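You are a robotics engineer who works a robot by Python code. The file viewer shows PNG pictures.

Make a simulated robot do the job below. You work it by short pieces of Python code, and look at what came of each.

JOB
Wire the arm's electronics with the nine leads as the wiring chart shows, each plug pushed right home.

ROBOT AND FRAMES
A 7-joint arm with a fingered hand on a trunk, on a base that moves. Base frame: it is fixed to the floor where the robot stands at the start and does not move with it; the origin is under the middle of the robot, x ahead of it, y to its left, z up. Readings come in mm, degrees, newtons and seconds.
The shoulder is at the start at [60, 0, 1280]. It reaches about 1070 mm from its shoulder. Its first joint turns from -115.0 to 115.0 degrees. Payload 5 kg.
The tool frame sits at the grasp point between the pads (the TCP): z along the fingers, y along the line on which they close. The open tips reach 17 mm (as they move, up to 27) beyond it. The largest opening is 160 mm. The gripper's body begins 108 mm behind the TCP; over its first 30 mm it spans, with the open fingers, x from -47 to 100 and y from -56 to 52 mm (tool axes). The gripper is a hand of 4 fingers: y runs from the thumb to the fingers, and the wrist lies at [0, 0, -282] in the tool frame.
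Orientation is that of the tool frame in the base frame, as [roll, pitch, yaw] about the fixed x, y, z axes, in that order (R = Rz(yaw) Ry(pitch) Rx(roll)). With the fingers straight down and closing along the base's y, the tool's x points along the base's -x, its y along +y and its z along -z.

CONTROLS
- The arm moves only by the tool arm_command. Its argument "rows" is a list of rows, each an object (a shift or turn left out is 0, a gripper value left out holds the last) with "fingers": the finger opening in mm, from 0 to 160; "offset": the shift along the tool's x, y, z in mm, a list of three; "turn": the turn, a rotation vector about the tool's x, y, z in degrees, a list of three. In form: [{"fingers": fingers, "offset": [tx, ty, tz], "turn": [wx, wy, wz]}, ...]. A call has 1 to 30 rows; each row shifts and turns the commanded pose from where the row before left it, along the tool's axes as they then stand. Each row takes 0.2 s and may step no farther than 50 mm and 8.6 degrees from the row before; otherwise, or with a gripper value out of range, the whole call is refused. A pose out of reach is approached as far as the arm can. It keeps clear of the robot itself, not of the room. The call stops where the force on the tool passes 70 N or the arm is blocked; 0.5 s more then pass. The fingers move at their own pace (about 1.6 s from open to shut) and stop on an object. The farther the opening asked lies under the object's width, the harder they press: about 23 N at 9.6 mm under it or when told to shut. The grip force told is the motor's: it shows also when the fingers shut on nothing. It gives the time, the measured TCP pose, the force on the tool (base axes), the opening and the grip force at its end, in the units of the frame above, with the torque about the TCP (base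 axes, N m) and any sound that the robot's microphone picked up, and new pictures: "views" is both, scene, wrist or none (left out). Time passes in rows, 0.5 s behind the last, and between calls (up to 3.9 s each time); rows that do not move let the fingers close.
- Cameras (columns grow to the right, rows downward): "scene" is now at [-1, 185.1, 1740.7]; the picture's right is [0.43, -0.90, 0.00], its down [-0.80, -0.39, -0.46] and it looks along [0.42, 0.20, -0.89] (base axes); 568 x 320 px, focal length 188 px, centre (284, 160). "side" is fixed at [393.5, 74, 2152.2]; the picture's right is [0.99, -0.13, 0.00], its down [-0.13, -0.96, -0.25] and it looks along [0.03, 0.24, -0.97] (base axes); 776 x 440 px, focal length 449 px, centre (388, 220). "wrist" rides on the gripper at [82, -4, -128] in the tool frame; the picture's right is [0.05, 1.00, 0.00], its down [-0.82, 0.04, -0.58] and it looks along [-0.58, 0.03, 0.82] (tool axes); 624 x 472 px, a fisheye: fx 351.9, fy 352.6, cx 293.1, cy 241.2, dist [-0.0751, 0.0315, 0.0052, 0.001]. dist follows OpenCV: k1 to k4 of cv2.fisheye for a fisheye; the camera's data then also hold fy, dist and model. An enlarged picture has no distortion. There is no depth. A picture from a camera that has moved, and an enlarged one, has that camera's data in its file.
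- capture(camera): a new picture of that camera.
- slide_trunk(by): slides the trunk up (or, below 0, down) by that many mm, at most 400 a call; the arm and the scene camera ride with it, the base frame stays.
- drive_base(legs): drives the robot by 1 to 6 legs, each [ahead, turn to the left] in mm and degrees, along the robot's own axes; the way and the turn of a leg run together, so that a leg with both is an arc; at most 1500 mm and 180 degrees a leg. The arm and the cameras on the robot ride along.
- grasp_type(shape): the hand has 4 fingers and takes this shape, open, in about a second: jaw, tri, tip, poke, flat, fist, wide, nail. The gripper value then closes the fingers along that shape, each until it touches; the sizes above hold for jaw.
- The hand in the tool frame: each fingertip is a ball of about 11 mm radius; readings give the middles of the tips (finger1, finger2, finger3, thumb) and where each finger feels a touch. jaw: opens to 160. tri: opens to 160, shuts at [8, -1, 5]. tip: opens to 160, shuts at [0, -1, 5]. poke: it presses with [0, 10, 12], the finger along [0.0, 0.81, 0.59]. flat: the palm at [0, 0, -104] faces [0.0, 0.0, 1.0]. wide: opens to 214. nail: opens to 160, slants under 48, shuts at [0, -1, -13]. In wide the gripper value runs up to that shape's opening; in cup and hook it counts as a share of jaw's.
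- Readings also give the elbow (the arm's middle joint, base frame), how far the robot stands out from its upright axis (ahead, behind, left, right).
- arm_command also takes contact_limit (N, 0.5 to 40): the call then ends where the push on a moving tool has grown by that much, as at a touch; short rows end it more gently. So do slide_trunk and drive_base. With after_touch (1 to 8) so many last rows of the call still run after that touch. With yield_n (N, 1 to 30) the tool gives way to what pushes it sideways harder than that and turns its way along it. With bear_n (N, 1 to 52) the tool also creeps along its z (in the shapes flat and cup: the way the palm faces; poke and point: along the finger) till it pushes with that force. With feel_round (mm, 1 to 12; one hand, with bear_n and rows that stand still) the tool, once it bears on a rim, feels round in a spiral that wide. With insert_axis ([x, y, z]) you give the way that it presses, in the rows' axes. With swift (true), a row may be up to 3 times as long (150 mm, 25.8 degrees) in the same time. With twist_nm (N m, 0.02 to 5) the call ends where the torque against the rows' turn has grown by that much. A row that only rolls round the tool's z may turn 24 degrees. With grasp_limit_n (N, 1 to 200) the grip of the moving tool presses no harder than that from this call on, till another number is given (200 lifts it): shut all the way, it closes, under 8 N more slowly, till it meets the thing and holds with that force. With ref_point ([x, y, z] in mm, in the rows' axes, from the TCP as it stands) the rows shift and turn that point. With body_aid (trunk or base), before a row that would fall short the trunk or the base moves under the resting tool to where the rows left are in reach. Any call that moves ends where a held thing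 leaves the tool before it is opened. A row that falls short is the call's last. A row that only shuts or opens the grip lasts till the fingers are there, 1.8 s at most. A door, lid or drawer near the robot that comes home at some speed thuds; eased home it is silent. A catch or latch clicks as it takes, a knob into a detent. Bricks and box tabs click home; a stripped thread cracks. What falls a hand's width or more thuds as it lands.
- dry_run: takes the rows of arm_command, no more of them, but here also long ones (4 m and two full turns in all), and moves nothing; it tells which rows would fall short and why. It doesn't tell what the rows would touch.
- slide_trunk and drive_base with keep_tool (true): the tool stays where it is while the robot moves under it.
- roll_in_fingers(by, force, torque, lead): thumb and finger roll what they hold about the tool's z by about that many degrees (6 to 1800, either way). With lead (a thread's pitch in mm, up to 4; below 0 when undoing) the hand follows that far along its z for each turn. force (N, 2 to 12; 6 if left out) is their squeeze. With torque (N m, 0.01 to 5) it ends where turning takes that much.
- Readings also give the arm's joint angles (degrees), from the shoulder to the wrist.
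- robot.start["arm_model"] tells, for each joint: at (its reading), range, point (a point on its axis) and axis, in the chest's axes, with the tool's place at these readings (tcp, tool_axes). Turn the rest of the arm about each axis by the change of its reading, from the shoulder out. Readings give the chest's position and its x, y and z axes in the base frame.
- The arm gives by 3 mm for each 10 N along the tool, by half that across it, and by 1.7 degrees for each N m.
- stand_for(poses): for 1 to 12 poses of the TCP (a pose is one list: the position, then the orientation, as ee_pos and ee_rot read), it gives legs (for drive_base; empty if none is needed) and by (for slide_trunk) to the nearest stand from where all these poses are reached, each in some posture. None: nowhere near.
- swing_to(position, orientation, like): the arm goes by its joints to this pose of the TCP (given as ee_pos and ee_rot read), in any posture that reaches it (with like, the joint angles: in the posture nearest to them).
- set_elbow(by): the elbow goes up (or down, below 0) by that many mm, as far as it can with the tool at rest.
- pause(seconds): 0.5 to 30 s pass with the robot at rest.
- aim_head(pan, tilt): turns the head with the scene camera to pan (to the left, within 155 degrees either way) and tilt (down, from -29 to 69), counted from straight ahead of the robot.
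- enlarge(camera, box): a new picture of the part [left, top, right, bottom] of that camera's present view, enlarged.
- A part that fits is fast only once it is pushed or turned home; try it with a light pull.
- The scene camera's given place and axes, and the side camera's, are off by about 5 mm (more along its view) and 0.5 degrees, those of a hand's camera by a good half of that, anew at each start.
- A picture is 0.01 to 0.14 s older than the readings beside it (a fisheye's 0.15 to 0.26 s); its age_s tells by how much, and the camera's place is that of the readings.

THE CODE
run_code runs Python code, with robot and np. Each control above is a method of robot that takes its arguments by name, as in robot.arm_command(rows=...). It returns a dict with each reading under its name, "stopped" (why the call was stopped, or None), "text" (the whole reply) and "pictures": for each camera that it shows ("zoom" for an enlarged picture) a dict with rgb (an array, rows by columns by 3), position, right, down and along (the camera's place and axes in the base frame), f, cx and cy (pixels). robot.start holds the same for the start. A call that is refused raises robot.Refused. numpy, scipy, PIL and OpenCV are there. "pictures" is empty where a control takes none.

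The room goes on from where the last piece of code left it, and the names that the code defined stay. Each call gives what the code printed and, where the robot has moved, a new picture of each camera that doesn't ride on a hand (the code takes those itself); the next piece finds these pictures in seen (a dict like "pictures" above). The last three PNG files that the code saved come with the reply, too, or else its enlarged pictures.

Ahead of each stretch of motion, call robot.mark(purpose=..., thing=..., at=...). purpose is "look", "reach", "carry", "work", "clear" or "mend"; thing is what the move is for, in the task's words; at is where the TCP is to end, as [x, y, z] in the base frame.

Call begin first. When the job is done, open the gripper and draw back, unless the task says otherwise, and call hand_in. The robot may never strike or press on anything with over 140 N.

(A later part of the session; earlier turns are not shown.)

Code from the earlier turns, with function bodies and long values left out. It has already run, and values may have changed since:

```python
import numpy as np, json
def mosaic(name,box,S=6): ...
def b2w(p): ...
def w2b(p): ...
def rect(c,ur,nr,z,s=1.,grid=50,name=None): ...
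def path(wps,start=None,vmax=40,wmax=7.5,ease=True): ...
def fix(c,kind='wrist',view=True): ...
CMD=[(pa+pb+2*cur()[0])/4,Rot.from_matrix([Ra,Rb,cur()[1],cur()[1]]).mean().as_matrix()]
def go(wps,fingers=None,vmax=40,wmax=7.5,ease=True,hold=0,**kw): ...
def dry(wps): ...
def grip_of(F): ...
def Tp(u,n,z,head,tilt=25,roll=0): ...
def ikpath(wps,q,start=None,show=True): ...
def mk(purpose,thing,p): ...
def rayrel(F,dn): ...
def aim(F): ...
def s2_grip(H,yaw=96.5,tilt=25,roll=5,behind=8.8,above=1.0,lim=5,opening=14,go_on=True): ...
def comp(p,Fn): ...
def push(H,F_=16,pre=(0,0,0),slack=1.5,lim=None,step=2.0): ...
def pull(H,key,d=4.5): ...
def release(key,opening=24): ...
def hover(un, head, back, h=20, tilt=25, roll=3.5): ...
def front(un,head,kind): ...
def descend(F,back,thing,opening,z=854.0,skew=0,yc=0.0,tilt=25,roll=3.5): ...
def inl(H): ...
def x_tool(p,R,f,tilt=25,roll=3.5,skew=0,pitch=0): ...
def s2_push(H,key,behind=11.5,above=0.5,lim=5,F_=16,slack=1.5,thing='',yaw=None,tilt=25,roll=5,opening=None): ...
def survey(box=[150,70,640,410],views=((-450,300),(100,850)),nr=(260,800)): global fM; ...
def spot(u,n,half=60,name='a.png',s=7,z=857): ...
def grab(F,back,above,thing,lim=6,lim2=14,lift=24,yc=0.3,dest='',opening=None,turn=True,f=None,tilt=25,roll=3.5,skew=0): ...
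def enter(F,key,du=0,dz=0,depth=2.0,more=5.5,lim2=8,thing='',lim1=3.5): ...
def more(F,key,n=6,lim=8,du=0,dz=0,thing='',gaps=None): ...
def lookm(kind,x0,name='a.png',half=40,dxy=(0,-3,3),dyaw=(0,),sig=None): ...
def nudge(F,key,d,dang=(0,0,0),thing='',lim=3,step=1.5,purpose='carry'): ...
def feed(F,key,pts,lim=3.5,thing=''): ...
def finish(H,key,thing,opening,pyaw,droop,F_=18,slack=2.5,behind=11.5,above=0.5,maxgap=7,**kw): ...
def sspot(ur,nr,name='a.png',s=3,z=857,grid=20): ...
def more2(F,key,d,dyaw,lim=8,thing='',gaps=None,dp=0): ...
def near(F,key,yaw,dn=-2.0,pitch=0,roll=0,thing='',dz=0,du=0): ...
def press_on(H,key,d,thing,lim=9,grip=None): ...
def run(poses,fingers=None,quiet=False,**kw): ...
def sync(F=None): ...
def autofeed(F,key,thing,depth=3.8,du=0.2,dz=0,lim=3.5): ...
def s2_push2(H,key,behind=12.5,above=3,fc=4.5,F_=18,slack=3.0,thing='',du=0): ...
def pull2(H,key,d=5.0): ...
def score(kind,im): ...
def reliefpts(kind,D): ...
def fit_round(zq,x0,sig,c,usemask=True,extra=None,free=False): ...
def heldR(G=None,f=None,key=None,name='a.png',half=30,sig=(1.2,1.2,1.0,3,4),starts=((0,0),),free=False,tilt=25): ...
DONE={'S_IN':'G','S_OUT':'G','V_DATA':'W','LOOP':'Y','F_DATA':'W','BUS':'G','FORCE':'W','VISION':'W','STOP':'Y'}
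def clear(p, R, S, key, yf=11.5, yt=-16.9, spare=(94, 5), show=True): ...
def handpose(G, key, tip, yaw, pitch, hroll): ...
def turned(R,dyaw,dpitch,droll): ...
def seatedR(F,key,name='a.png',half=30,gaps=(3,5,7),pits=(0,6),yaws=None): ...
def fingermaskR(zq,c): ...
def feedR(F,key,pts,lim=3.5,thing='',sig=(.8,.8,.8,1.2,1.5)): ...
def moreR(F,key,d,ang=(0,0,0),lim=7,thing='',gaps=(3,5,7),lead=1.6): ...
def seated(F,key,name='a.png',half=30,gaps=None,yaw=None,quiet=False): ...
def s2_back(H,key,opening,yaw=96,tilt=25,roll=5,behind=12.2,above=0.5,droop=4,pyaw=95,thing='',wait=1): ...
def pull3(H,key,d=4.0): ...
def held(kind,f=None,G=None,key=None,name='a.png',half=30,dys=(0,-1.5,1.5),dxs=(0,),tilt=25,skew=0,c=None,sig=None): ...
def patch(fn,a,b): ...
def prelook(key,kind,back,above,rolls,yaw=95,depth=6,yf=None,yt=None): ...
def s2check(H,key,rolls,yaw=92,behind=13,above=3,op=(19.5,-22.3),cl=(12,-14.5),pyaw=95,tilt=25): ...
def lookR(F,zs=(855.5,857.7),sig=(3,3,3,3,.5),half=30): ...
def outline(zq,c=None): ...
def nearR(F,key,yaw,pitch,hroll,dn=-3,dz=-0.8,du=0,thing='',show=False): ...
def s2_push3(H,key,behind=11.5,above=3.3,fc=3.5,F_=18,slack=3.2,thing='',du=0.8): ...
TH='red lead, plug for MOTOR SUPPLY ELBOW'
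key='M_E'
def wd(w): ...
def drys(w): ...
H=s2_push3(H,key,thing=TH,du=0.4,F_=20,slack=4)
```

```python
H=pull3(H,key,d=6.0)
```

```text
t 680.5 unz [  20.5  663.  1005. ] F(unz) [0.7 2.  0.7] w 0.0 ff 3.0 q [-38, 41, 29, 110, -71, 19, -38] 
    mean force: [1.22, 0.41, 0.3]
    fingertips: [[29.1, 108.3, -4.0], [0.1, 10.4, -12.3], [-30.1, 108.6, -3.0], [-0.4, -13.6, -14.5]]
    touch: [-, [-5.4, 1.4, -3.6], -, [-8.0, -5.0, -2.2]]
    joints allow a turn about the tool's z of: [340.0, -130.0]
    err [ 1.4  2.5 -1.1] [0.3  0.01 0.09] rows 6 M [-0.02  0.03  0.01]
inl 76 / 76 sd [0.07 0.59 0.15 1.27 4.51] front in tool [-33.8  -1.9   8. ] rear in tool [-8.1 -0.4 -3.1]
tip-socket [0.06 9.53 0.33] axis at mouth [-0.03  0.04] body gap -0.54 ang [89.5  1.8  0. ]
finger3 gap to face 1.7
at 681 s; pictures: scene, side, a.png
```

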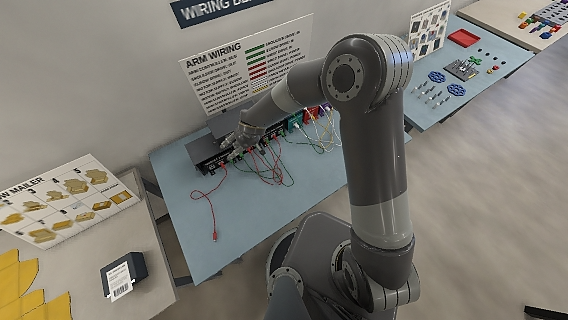

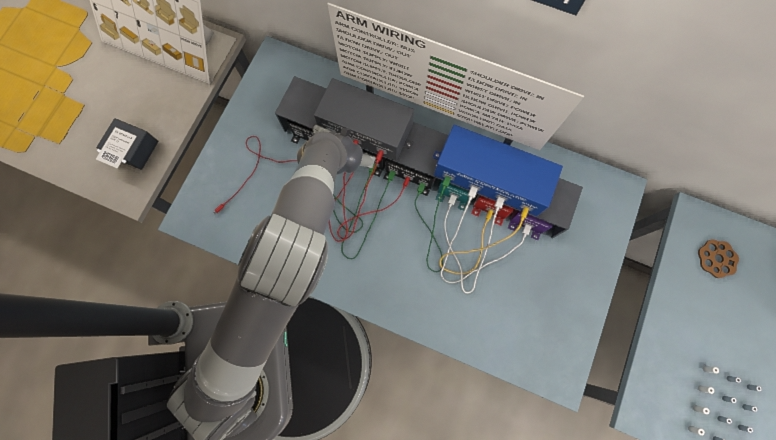

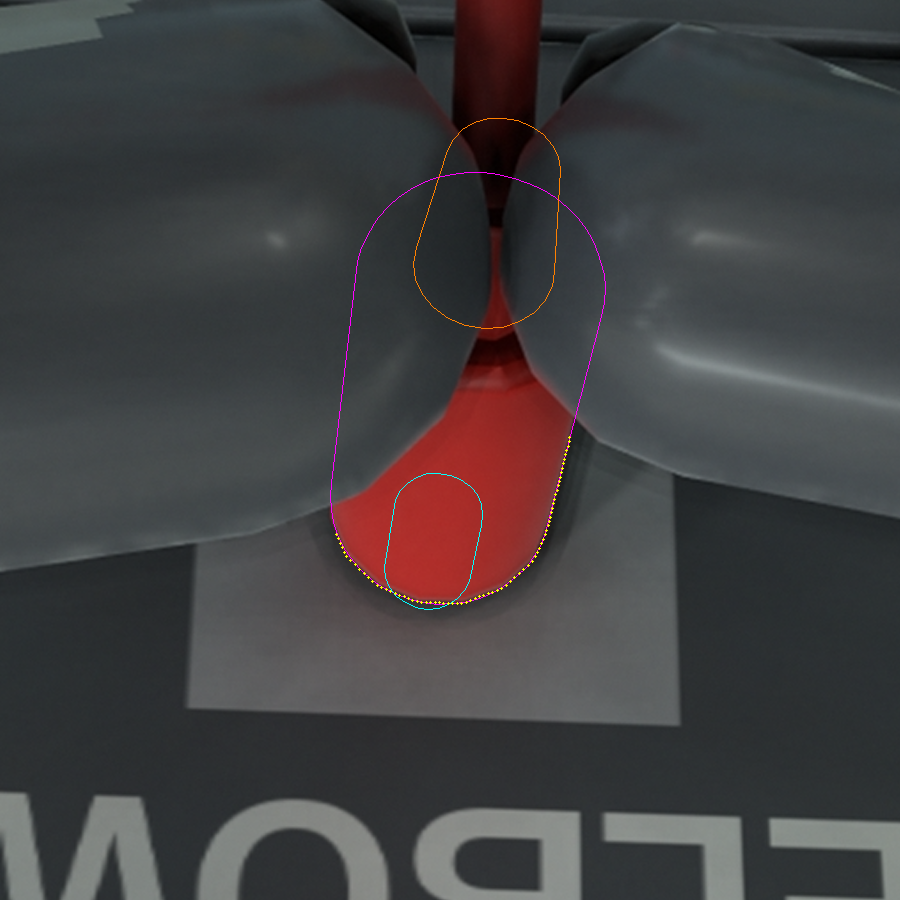

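```python
release('MOTOR SUPPLY ELBOW',16); H=seated(H,key,gaps=(0.3,2.5),yaw=90); DONE['M_E']='R'
```

```text
inl 157 / 166 sd [0.04 0.3  0.14 0.11 0.32] front in tool [-37.4  -5.9  33.2] rear in tool [-11.9  -4.7  21.8]
tip-socket [-0.12  9.09  0.3 ] axis at mouth [-0.07  0.11] body gap -0.09 ang [90.3  1.2  0. ]
finger3 gap to face 22.1
at 682 s; pictures: scene, side, a.png
```

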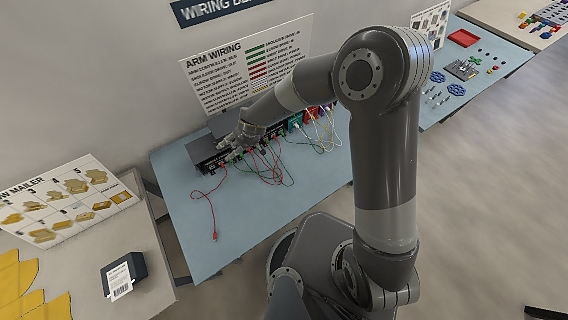

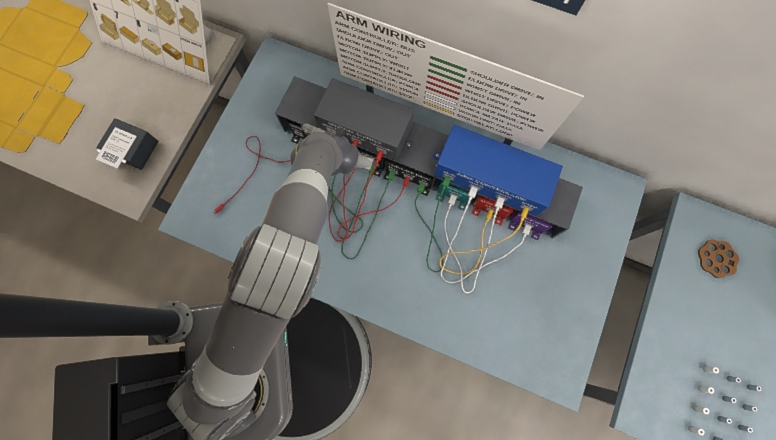

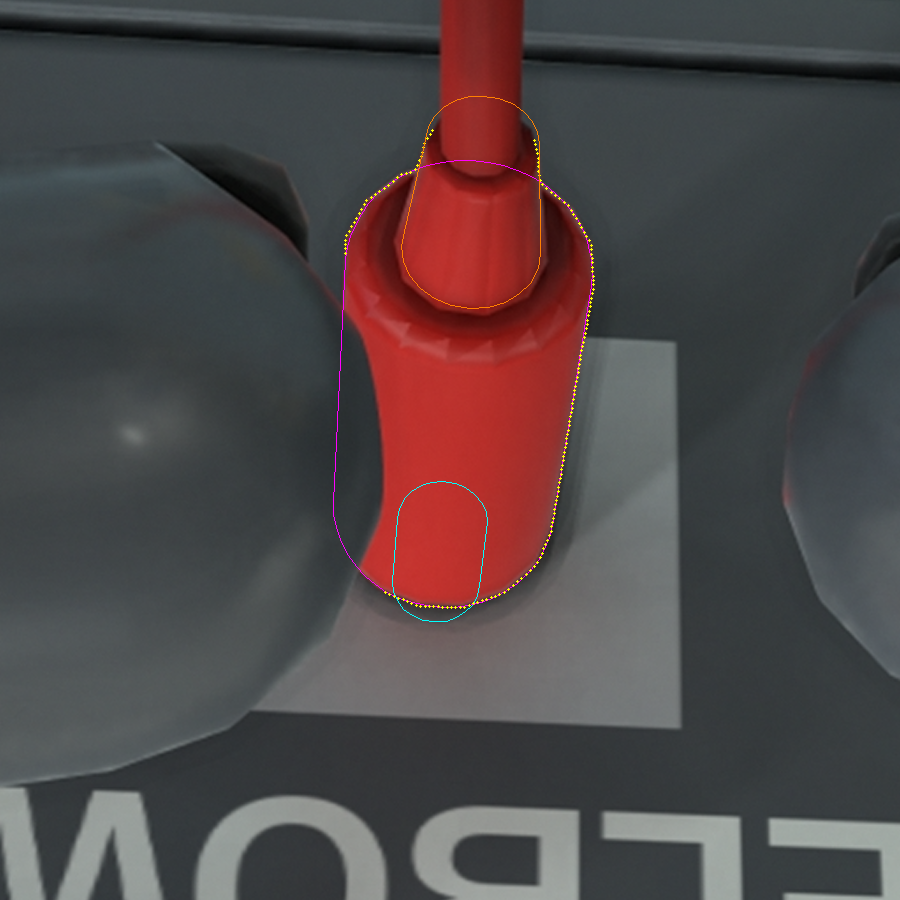

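```python
_=spot(-308,398,half=50,name='a.png',s=9)
_=sspot((-358,-258),(348,448),name='b.png',s=9,grid=10)
fM=fix(mosaic('side',[150,70,440,330],S=4),'side'); rect(fM,(-460,200),(260,760),857,1.8,50,'c.png')
```

```text
at 682 s; pictures: a.png, b.png, c.png
```

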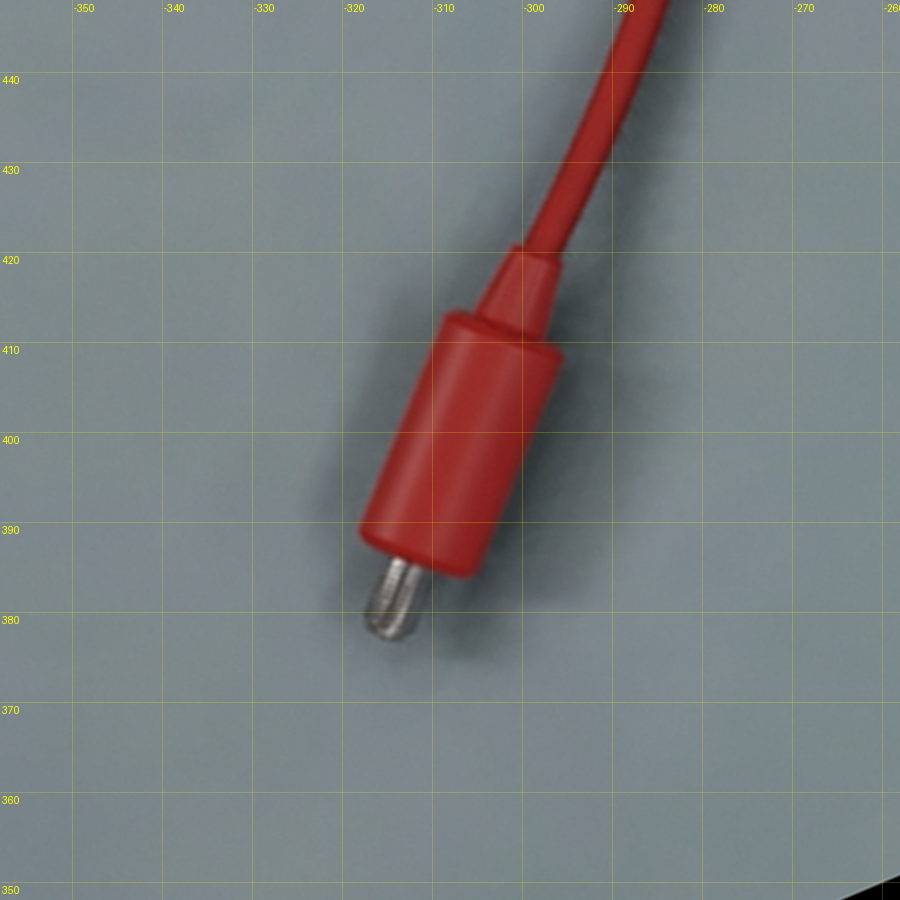

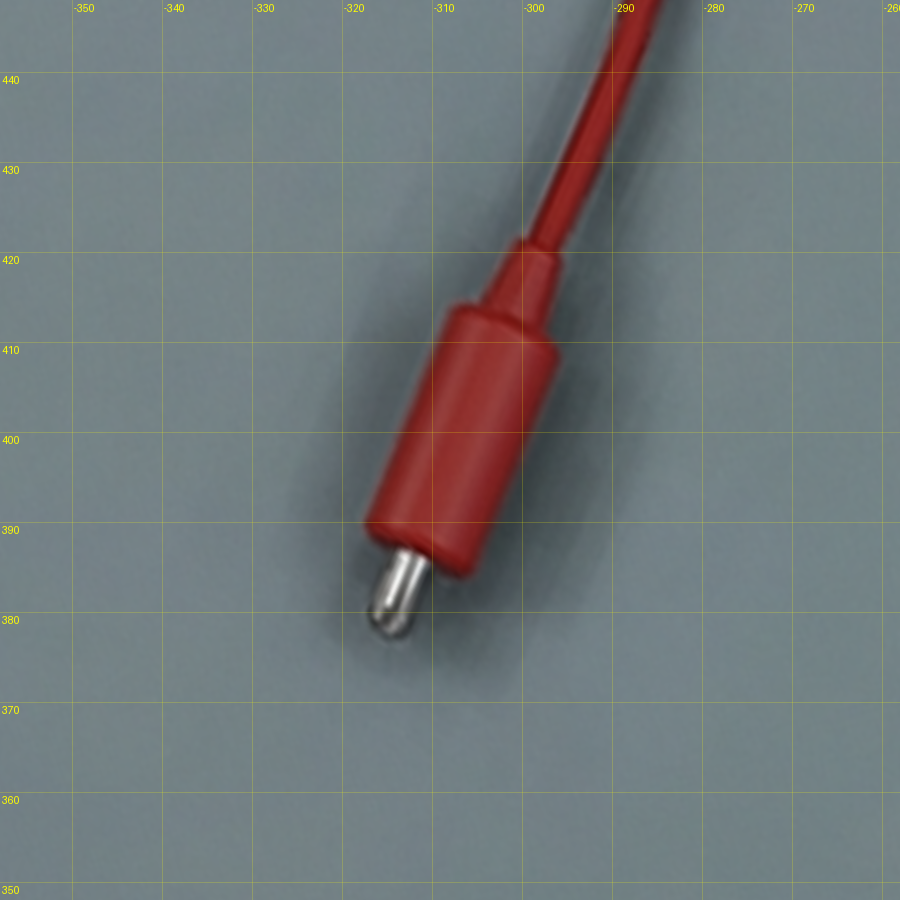

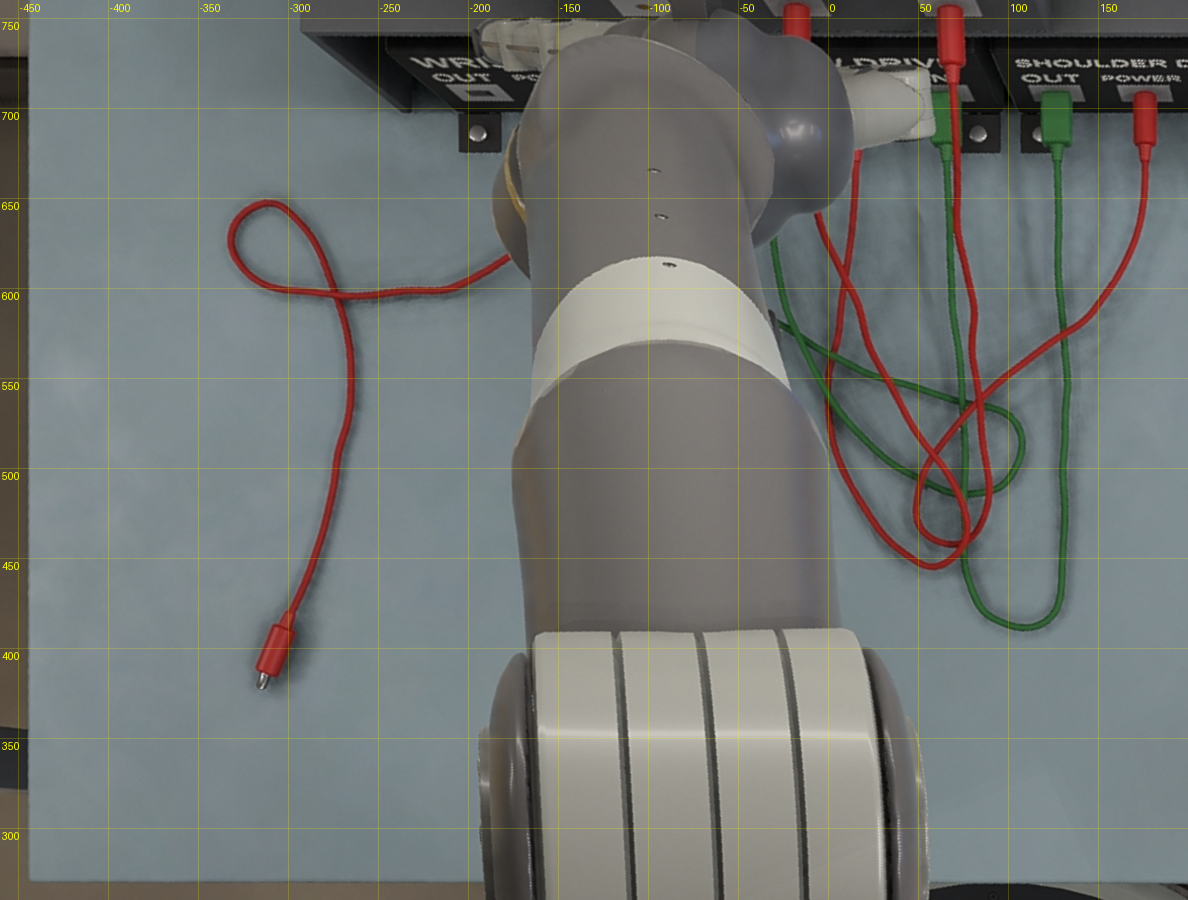

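```python
sync(H); print(w2b(CMD[0]).round(1))
TH='red lead, plug for MOTOR SUPPLY WRIST'; key='M_W'
un=(-306.8,398.8); hd=-110.8
hv=hover(un,hd,27.5,roll=4)
w=[Tp(-12,605,1040,80,25,1),Tp(-100,525,1015,25,25,2),Tp(-215,462,965,-45,25,3),Tp(-285,425,912,-97,25,4),hv]
dry(w); print(drys(w))
ps=path(w,tuple(CMD),40,7.5,True); print(len(ps))
for p,R in ps[::2]:
    pts=np.array([[30,128,-14],[-30,128,-14],[0,-20,-14],[0,-95,-70],[100,0,-130]])@R.T+p
    b=np.array([w2b(x) for x in pts]); print(w2b(p).round(0),'max n',b[:,1].max().round(0),'min z',b[:,2].min().round(0),b[0].round(0))
```

```text
[  17.4  649.9 1027.3]
every row is in reach

every row is in reach
29
[   7.  634. 1033.] max n 658.0 min z 1035.0 [-121.  604. 1035.]
[ -24.  592. 1039.] max n 648.0 min z 1042.0 [-156.  596. 1042.]
[ -48.  566. 1035.] max n 650.0 min z 1038.0 [-175.  604. 1038.]
[ -70.  547. 1027.] max n 653.0 min z 1030.0 [-184.  615. 1030.]
[ -92.  530. 1018.] max n 651.0 min z 1022.0 [-185.  625. 1022.]
[-116.  514. 1009.] max n 642.0 min z 1014.0 [-182.  629. 1014.]
[-141.  500. 1000.] max n 628.0 min z 1005.0 [-175.  628. 1005.]
[-166.  487.  989.] max n 619.0 min z 995.0 [-167.  619.  995.]
[-190.  475.  978.] max n 603.0 min z 984.0 [-157.  603.  984.]
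[-213.  463.  966.] max n 578.0 min z 973.0 [-149.  578.  973.]
[-234.  452.  954.] max n 574.0 min z 961.0 [-143.  547.  961.]
[-254.  442.  942.] max n 580.0 min z 950.0 [-142.  511.  950.]
[-273.  432.  926.] max n 577.0 min z 934.0 [-147.  470.  934.]
[-291.  421.  900.] max n 564.0 min z 909.0 [-160.  426.  909.]
[-301.  413.  874.] max n 551.0 min z 883.0 [-170.  399.  883.]
at 682 s; pictures: scene, side
```

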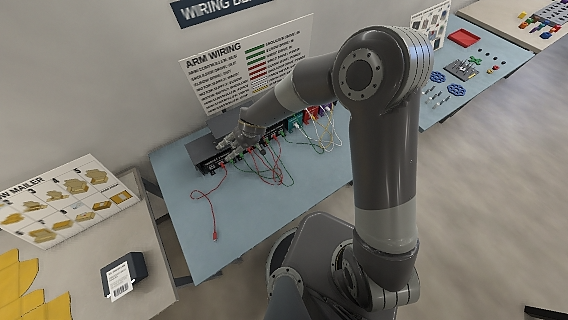

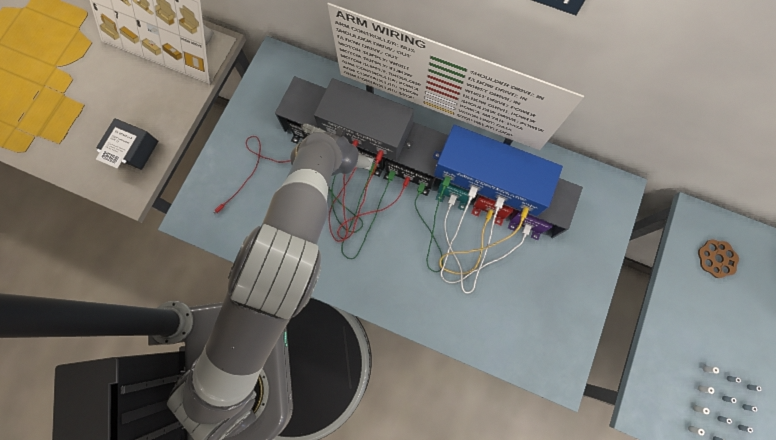

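```python
mk('reach',TH,hv[0]); print(len(path(w,tuple(CMD),40,7.9,True)))
go(w,fingers=19,vmax=40,wmax=7.9,hold=2)
F=lookm('R',front(un,hd,'R'))
```

```text
27
t 688.5 unz [-300.9  410.9  871.6] F(unz) [-0.8 -0.2  0.4] w 19.3 ff 0.0 q [-80, 62, 17, 88, -12, 58, 125] 
    mean force: [-0.13, 0.05, -0.28]
    fingertips: [[30.5, 124.5, -14.7], [-0.2, 20.5, -11.8], [-29.1, 124.6, -14.4], [-0.2, -21.2, -14.1]]
    joints allow a turn about the tool's z of: [70.0, -320.0]
    err [ 0.4 -2.4 -2.4] [ 0.   -0.09 -0.18] rows 29 M [ 0.    0.01 -0.02]
inl 134 x [-311.5  384.   856.9 -112.4    0.6    0. ] tcp [-300.8  410.1  871.2] back 28.1 y at grip -1.2
at 688 s; pictures: scene, side, a.png
```

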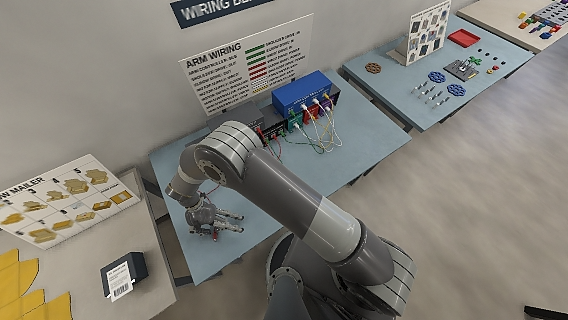

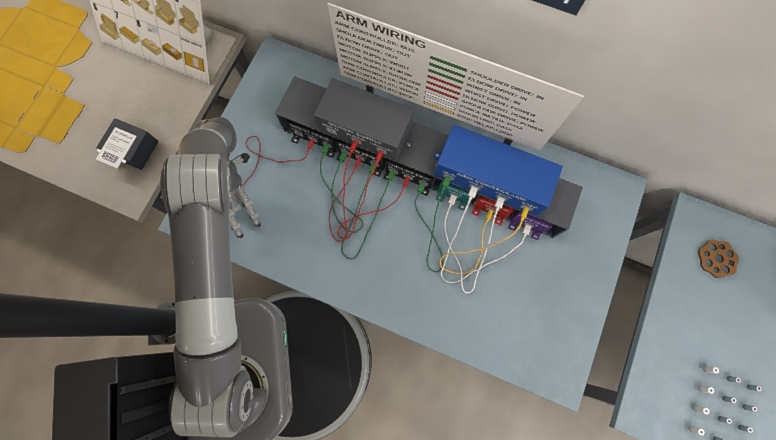

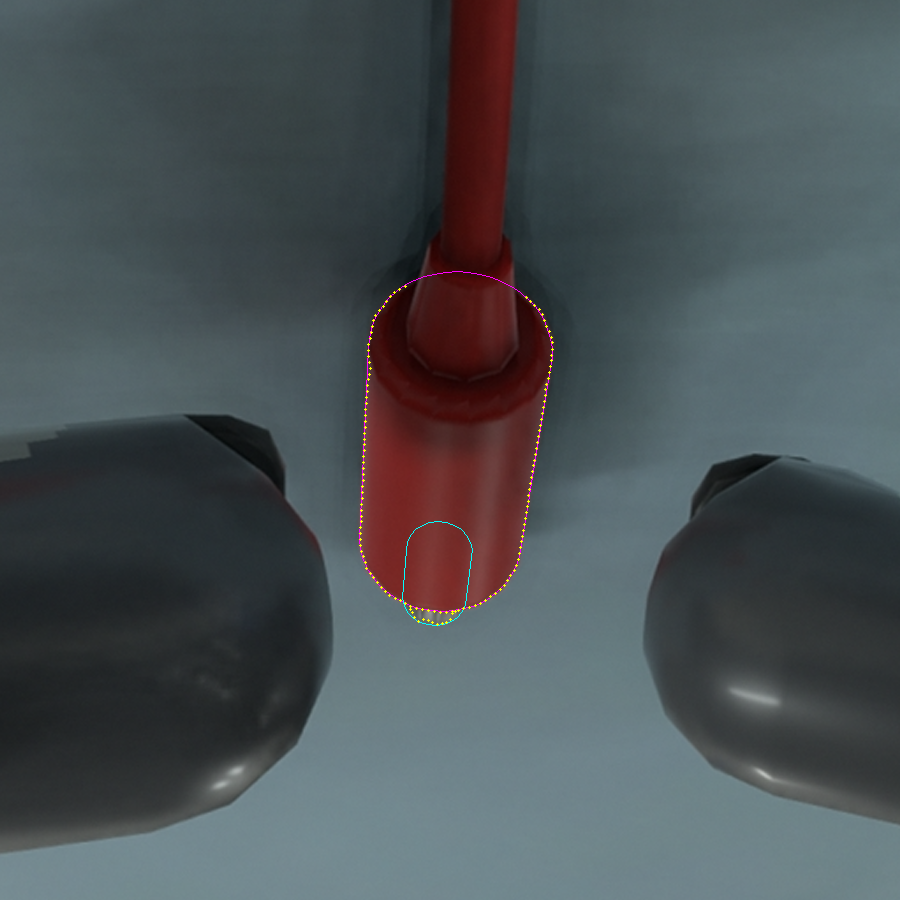

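```python
sync(F); F=descend(F,28.3,TH,18,z=856,roll=4,yc=-0.5); F2=lookR(F,zs=(855,857))
```

```text
t 689.6 unz [-299.6  412.6  855.5] F(unz) [0.5 0.5 0. ] w 18.4 ff 0.1 q [-80, 63, 16, 87, -11, 57, 126] 
    fingertips: [[30.5, 124.5, -14.7], [-0.1, 19.2, -12.8], [-29.1, 124.6, -14.4], [-0.2, -21.2, -14.1]]
    joints allow a turn about the tool's z of: [70.0, -330.0]
    err [ 0.8  2.2 -0.5] [-0.2  -0.29  0.14] rows 5 M [-0.   -0.01  0.  ]
R fit [-312.52  384.19  855.78 -112.05    0.43   -0.  ] sd [0.16 0.45 0.21 0.16 0.42 0.01] n 133 med 0.56
tcp cam [-301.4  412.   856.1] front in tool [-27.    0.2  13. ] axis in tool [-0.908  0.002  0.418]
back 30.0 y at grip 0.1 axis above tcp -0.3
855 230 241 [-312.38  384.55  856.12 -111.98    0.61    0.  ] [0.12 0.34 0.16 0.09 0.27]
857 230 241 [-312.35  384.64  856.16 -111.98    0.57    0.  ] [0.12 0.34 0.17 0.09 0.28]
tcp [-301.4  412.   856.1] back 29.6 y at grip 0.1 axis above tcp 0.0
at 690 s; pictures: scene, side, a.png
```

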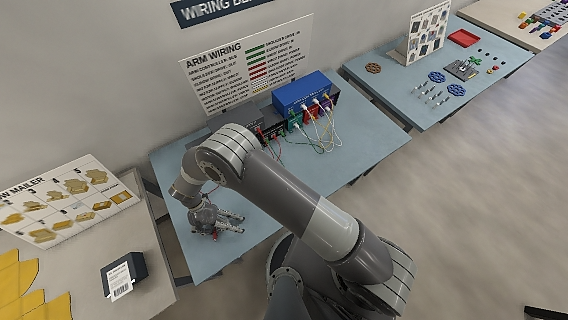

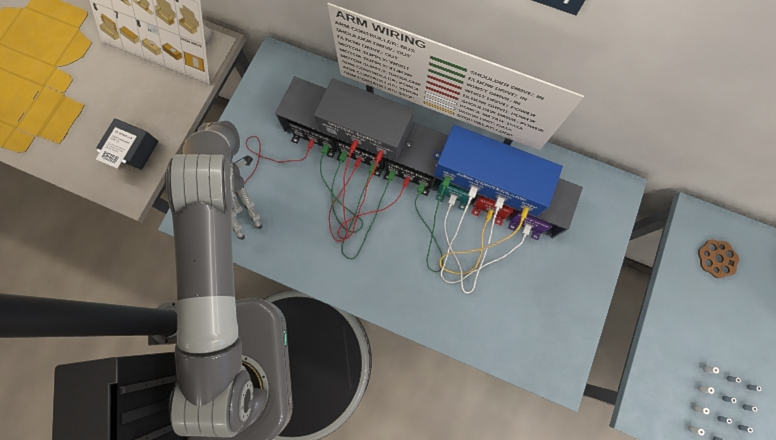

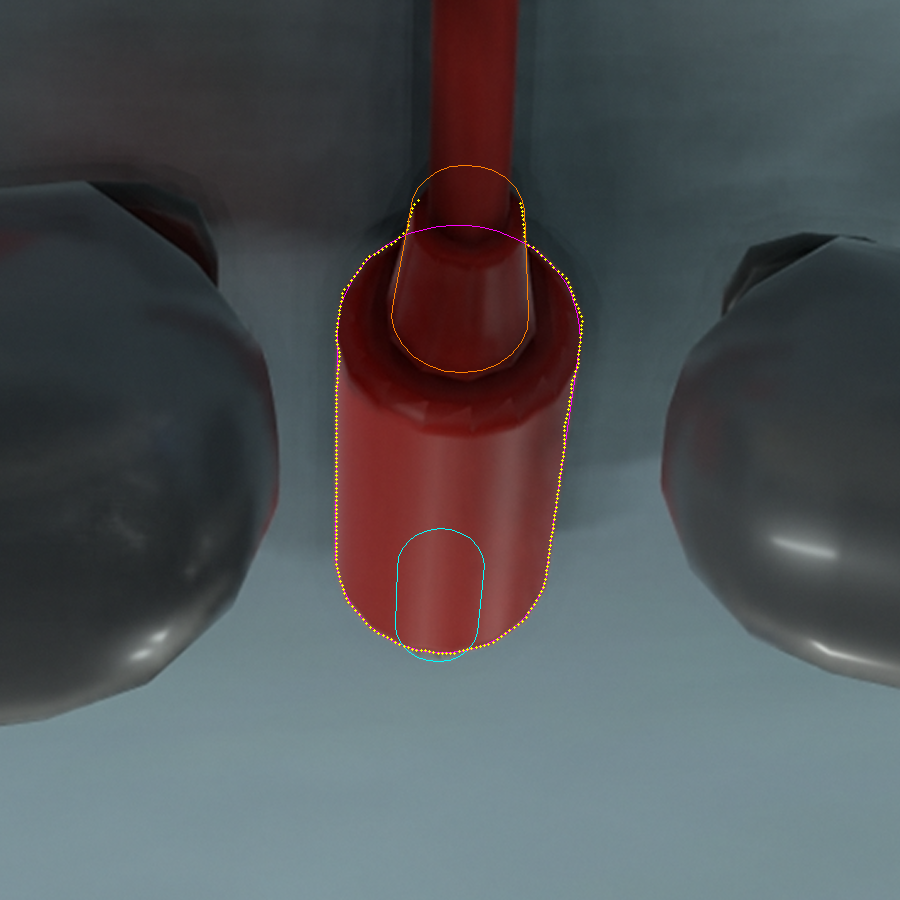

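```python
F=grab(F2,27.5,4.5,TH,lim=8,lim2=15,yc=-0.7,roll=4,skew=0.3)
G=grip_of(F); F=heldR(G=G,starts=((0,0),(0,2),(0,4)),sig=(.8,.8,.8,2,3),half=26)
```

```text
shift [-0.  -2.2 -4.5]
down [-300.7  409.3  851.7] [-0.6  0.1  2.4] [None, None, None, [7.6, -23.1, -2.8]] None
shut 4.5 7.7 [[29.9, 117.2, -9.1], [0.0, 12.1, -11.7], [-30.0, 98.2, 2.5], [0.7, -16.5, -14.1]] [[34.2, 117.3, -1.0], [-5.8, 3.3, -1.5], None, [-5.5, -9.2, -1.9]]
t 694.3 unz [-300.6  409.5  873.2] F(unz) [-0.8 -0.1  0.6] w 3.5 ff 6.3 q [-81, 61, 16, 89, -11, 58, 126] 
    fingertips: [[30.3, 96.3, 3.6], [0.3, 12.1, -10.9], [-30.1, 94.8, 5.3], [0.7, -16.5, -14.1]]
    touch: [-, [-5.1, 5.7, -1.9], -, [-4.8, -7.0, -2.3]]
    joints allow a turn about the tool's z of: [70.0, -330.0]
    err [-0.2  1.4 -2.3] [ 0.06 -0.21 -0.05] rows 3 M [0.01 0.01 0.01]
inl 102 / 104 x [-313.8  382.5  878.4 -110.1    0.5    0. ] sd [0.26 0.81 0.36 0.11 0.59] front in tool [-27.4  -0.5   7.6] axis in tool [-0.911  0.028  0.412] back 28.1 above 4.3 
inl 120 / 122 x [-313.8  382.4  878.4 -110.1    0.5    0. ] sd [0.2  0.61 0.27 0.1  0.46] front in tool [-27.4  -0.5   7.7] axis in tool [-0.91   0.028  0.413] back 28.1 above 4.2
at 694 s; pictures: scene, side, a.png
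```

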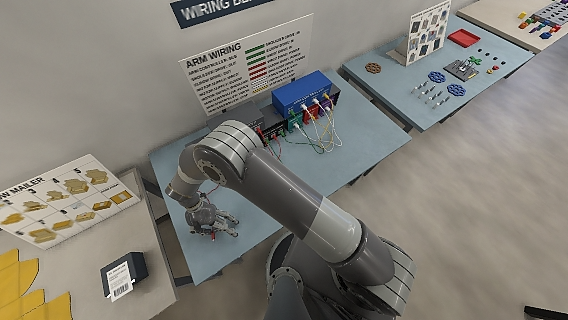

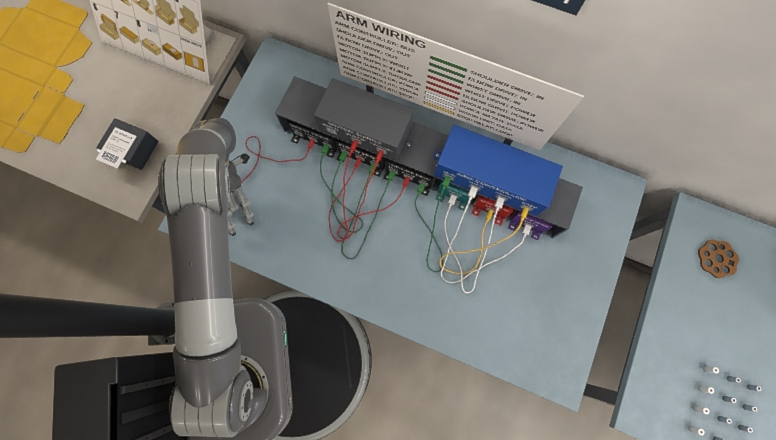

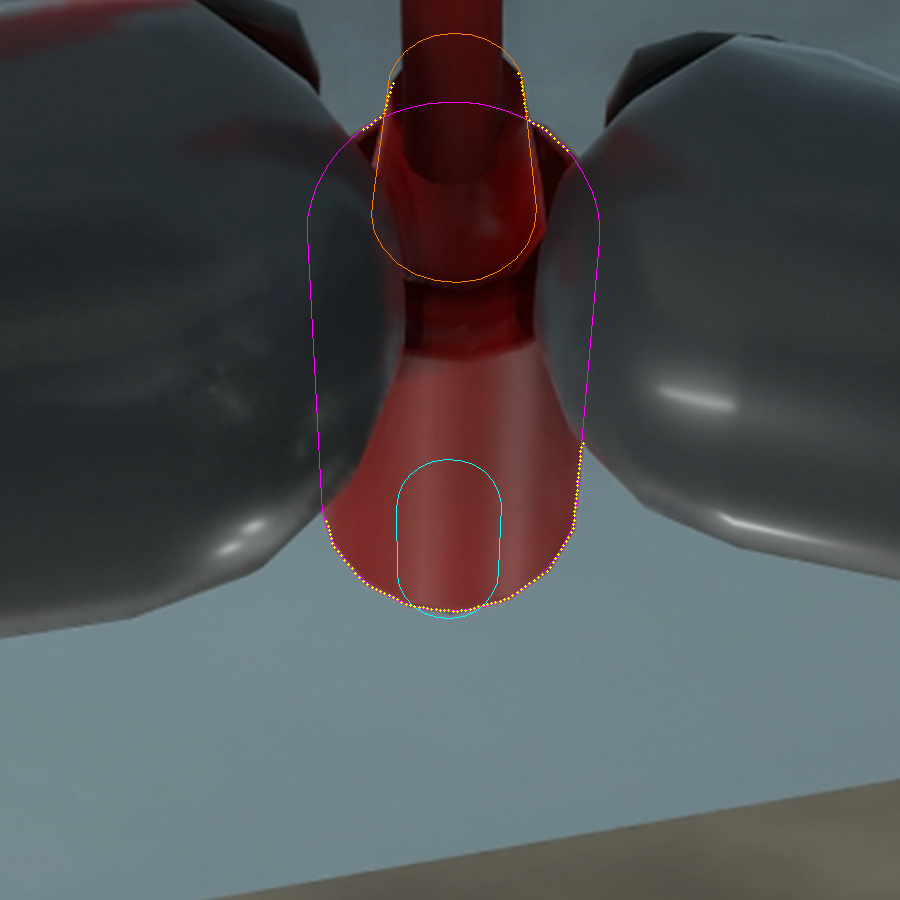

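```python
G=grip_of(F); sync(F)
t,Rt,_=handpose(G,key,[1.5,-11,5.5],95,-0.3,1); print(w2b(t).round(1))
w=[Tp(-283,414,915,-92,25,4),Tp(-232,432,962,-40,25,3),Tp(-150,478,1000,22,25,2),Tp(-75,560,1015,75,25,1),(t-b2w([0,28,0])+b2w([0,0,0])*0,Rt),(t,Rt)]
dry(w); ps=path(w,tuple(CMD),30,7,True); print(len(ps))
for p,R in ps[::3]+[ps[-1]]:
    pts=np.array([[30,96,4],[-30,96,4],[-36,0,12],[0,-95,-70],[100,0,-130]])@R.T+p
    b=np.array([w2b(x) for x in pts]); print(w2b(p).round(0),'max n',b[:,1].max().round(0),'min z',b[:,2].min().round(0),b[1].round(0),b[3].round(0))
```

```text
[ -50.9  650.1 1012.7]
every row is in reach

32
[-298.  410.  883.] max n 550.0 min z 873.0 [-216.  353.  899.] [-383.  468.  939.]
[-278.  415.  921.] max n 561.0 min z 911.0 [-182.  391.  937.] [-379.  440.  978.]
[-259.  422.  942.] max n 554.0 min z 932.0 [-160.  433.  957.] [-361.  410.  999.]
[-238.  429.  958.] max n 531.0 min z 947.0 [-150.  475.  972.] [-330.  382. 1016.]
[-214.  440.  973.] max n 538.0 min z 961.0 [-148.  514.  986.] [-283.  364. 1031.]
[-187.  454.  987.] max n 553.0 min z 974.0 [-150.  547. 1000.] [-224.  359. 1046.]
[-158.  472.  998.] max n 572.0 min z 985.0 [-157.  572. 1010.] [-159.  371. 1058.]
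[-129.  495. 1006.] max n 589.0 min z 992.0 [-163.  589. 1018.] [ -95.  399. 1066.]
[ -99.  525. 1013.] max n 601.0 min z 999.0 [-165.  601. 1024.] [ -34.  449. 1074.]
[ -70.  568. 1015.] max n 616.0 min z 1000.0 [-158.  616. 1025.] [  18.  520. 1077.]
[ -51.  640. 1013.] max n 677.0 min z 998.0 [-148.  663. 1023.] [  47.  617. 1075.]
[ -51.  650. 1013.] max n 688.0 min z 998.0 [-148.  673. 1023.] [  47.  627. 1075.]
at 694 s; pictures: scene, side
```

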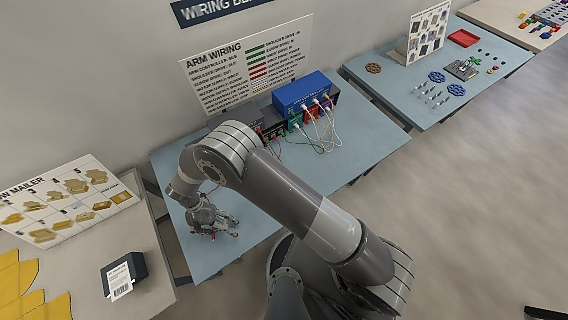

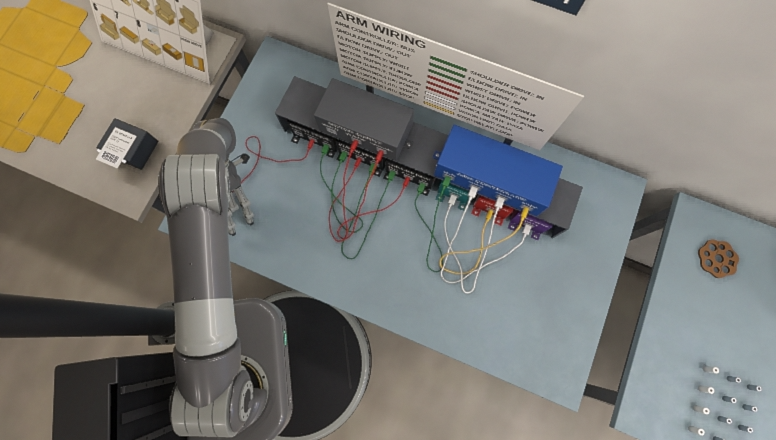

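```python
n=len(path(w,tuple(CMD),36,8,True)); print(n)
mk('carry',TH,t); go(w,vmax=36,wmax=8,hold=max(1,min(3,30-n)),fingers=0,grasp_limit_n=15)
F=held('R',G=G,key=key,dys=(0,1))
```

```text
28
t 700.6 unz [ -52.4  650.2 1013. ] F(unz) [ 0.6 -0.8 -1.4] w 2.9 ff 7.0 q [-46, 39, 29, 110, -69, 23, -35] 
    mean force: [-0.02, -0.04, 0.23]
    fingertips: [[30.1, 94.7, 4.8], [0.3, 12.1, -10.9], [-30.6, 94.5, 5.1], [0.7, -16.5, -14.1]]
    touch: [-, [-4.6, 4.5, -1.8], -, [-4.7, -8.0, -1.8]]
    joints allow a turn about the tool's z of: [320.0, -140.0]
    err [-1.5  0.1  0.3] [0.12 0.1  0.02] rows 30 M [-0.03 -0.02 -0.03]
inl 100 / 104 x [ -53.   679.8 1020.2   94.4    2.6    0. ] sd [0.07 0.56 0.25 0.09 0.51] front in tool [-27.9  -0.7   6.3] axis in tool [-0.93   0.016  0.367] back 28.3 above 4.3 
socket M_W [ -54.17  697.04 1012.91    6.4     6.4 ] d [ 0.06 -1.18  1.62] n 43 med 0.37
tip-socket [ 0.5  -8.29  7.71] axis at mouth [-0.14  8.08] body gap 17.26 ang [94.4  2.6  0. ]
finger3 gap to face 10.2
sight error u,z [-0.24  3.25] tip n -8.3
at 701 s; pictures: scene, side, a.png
```

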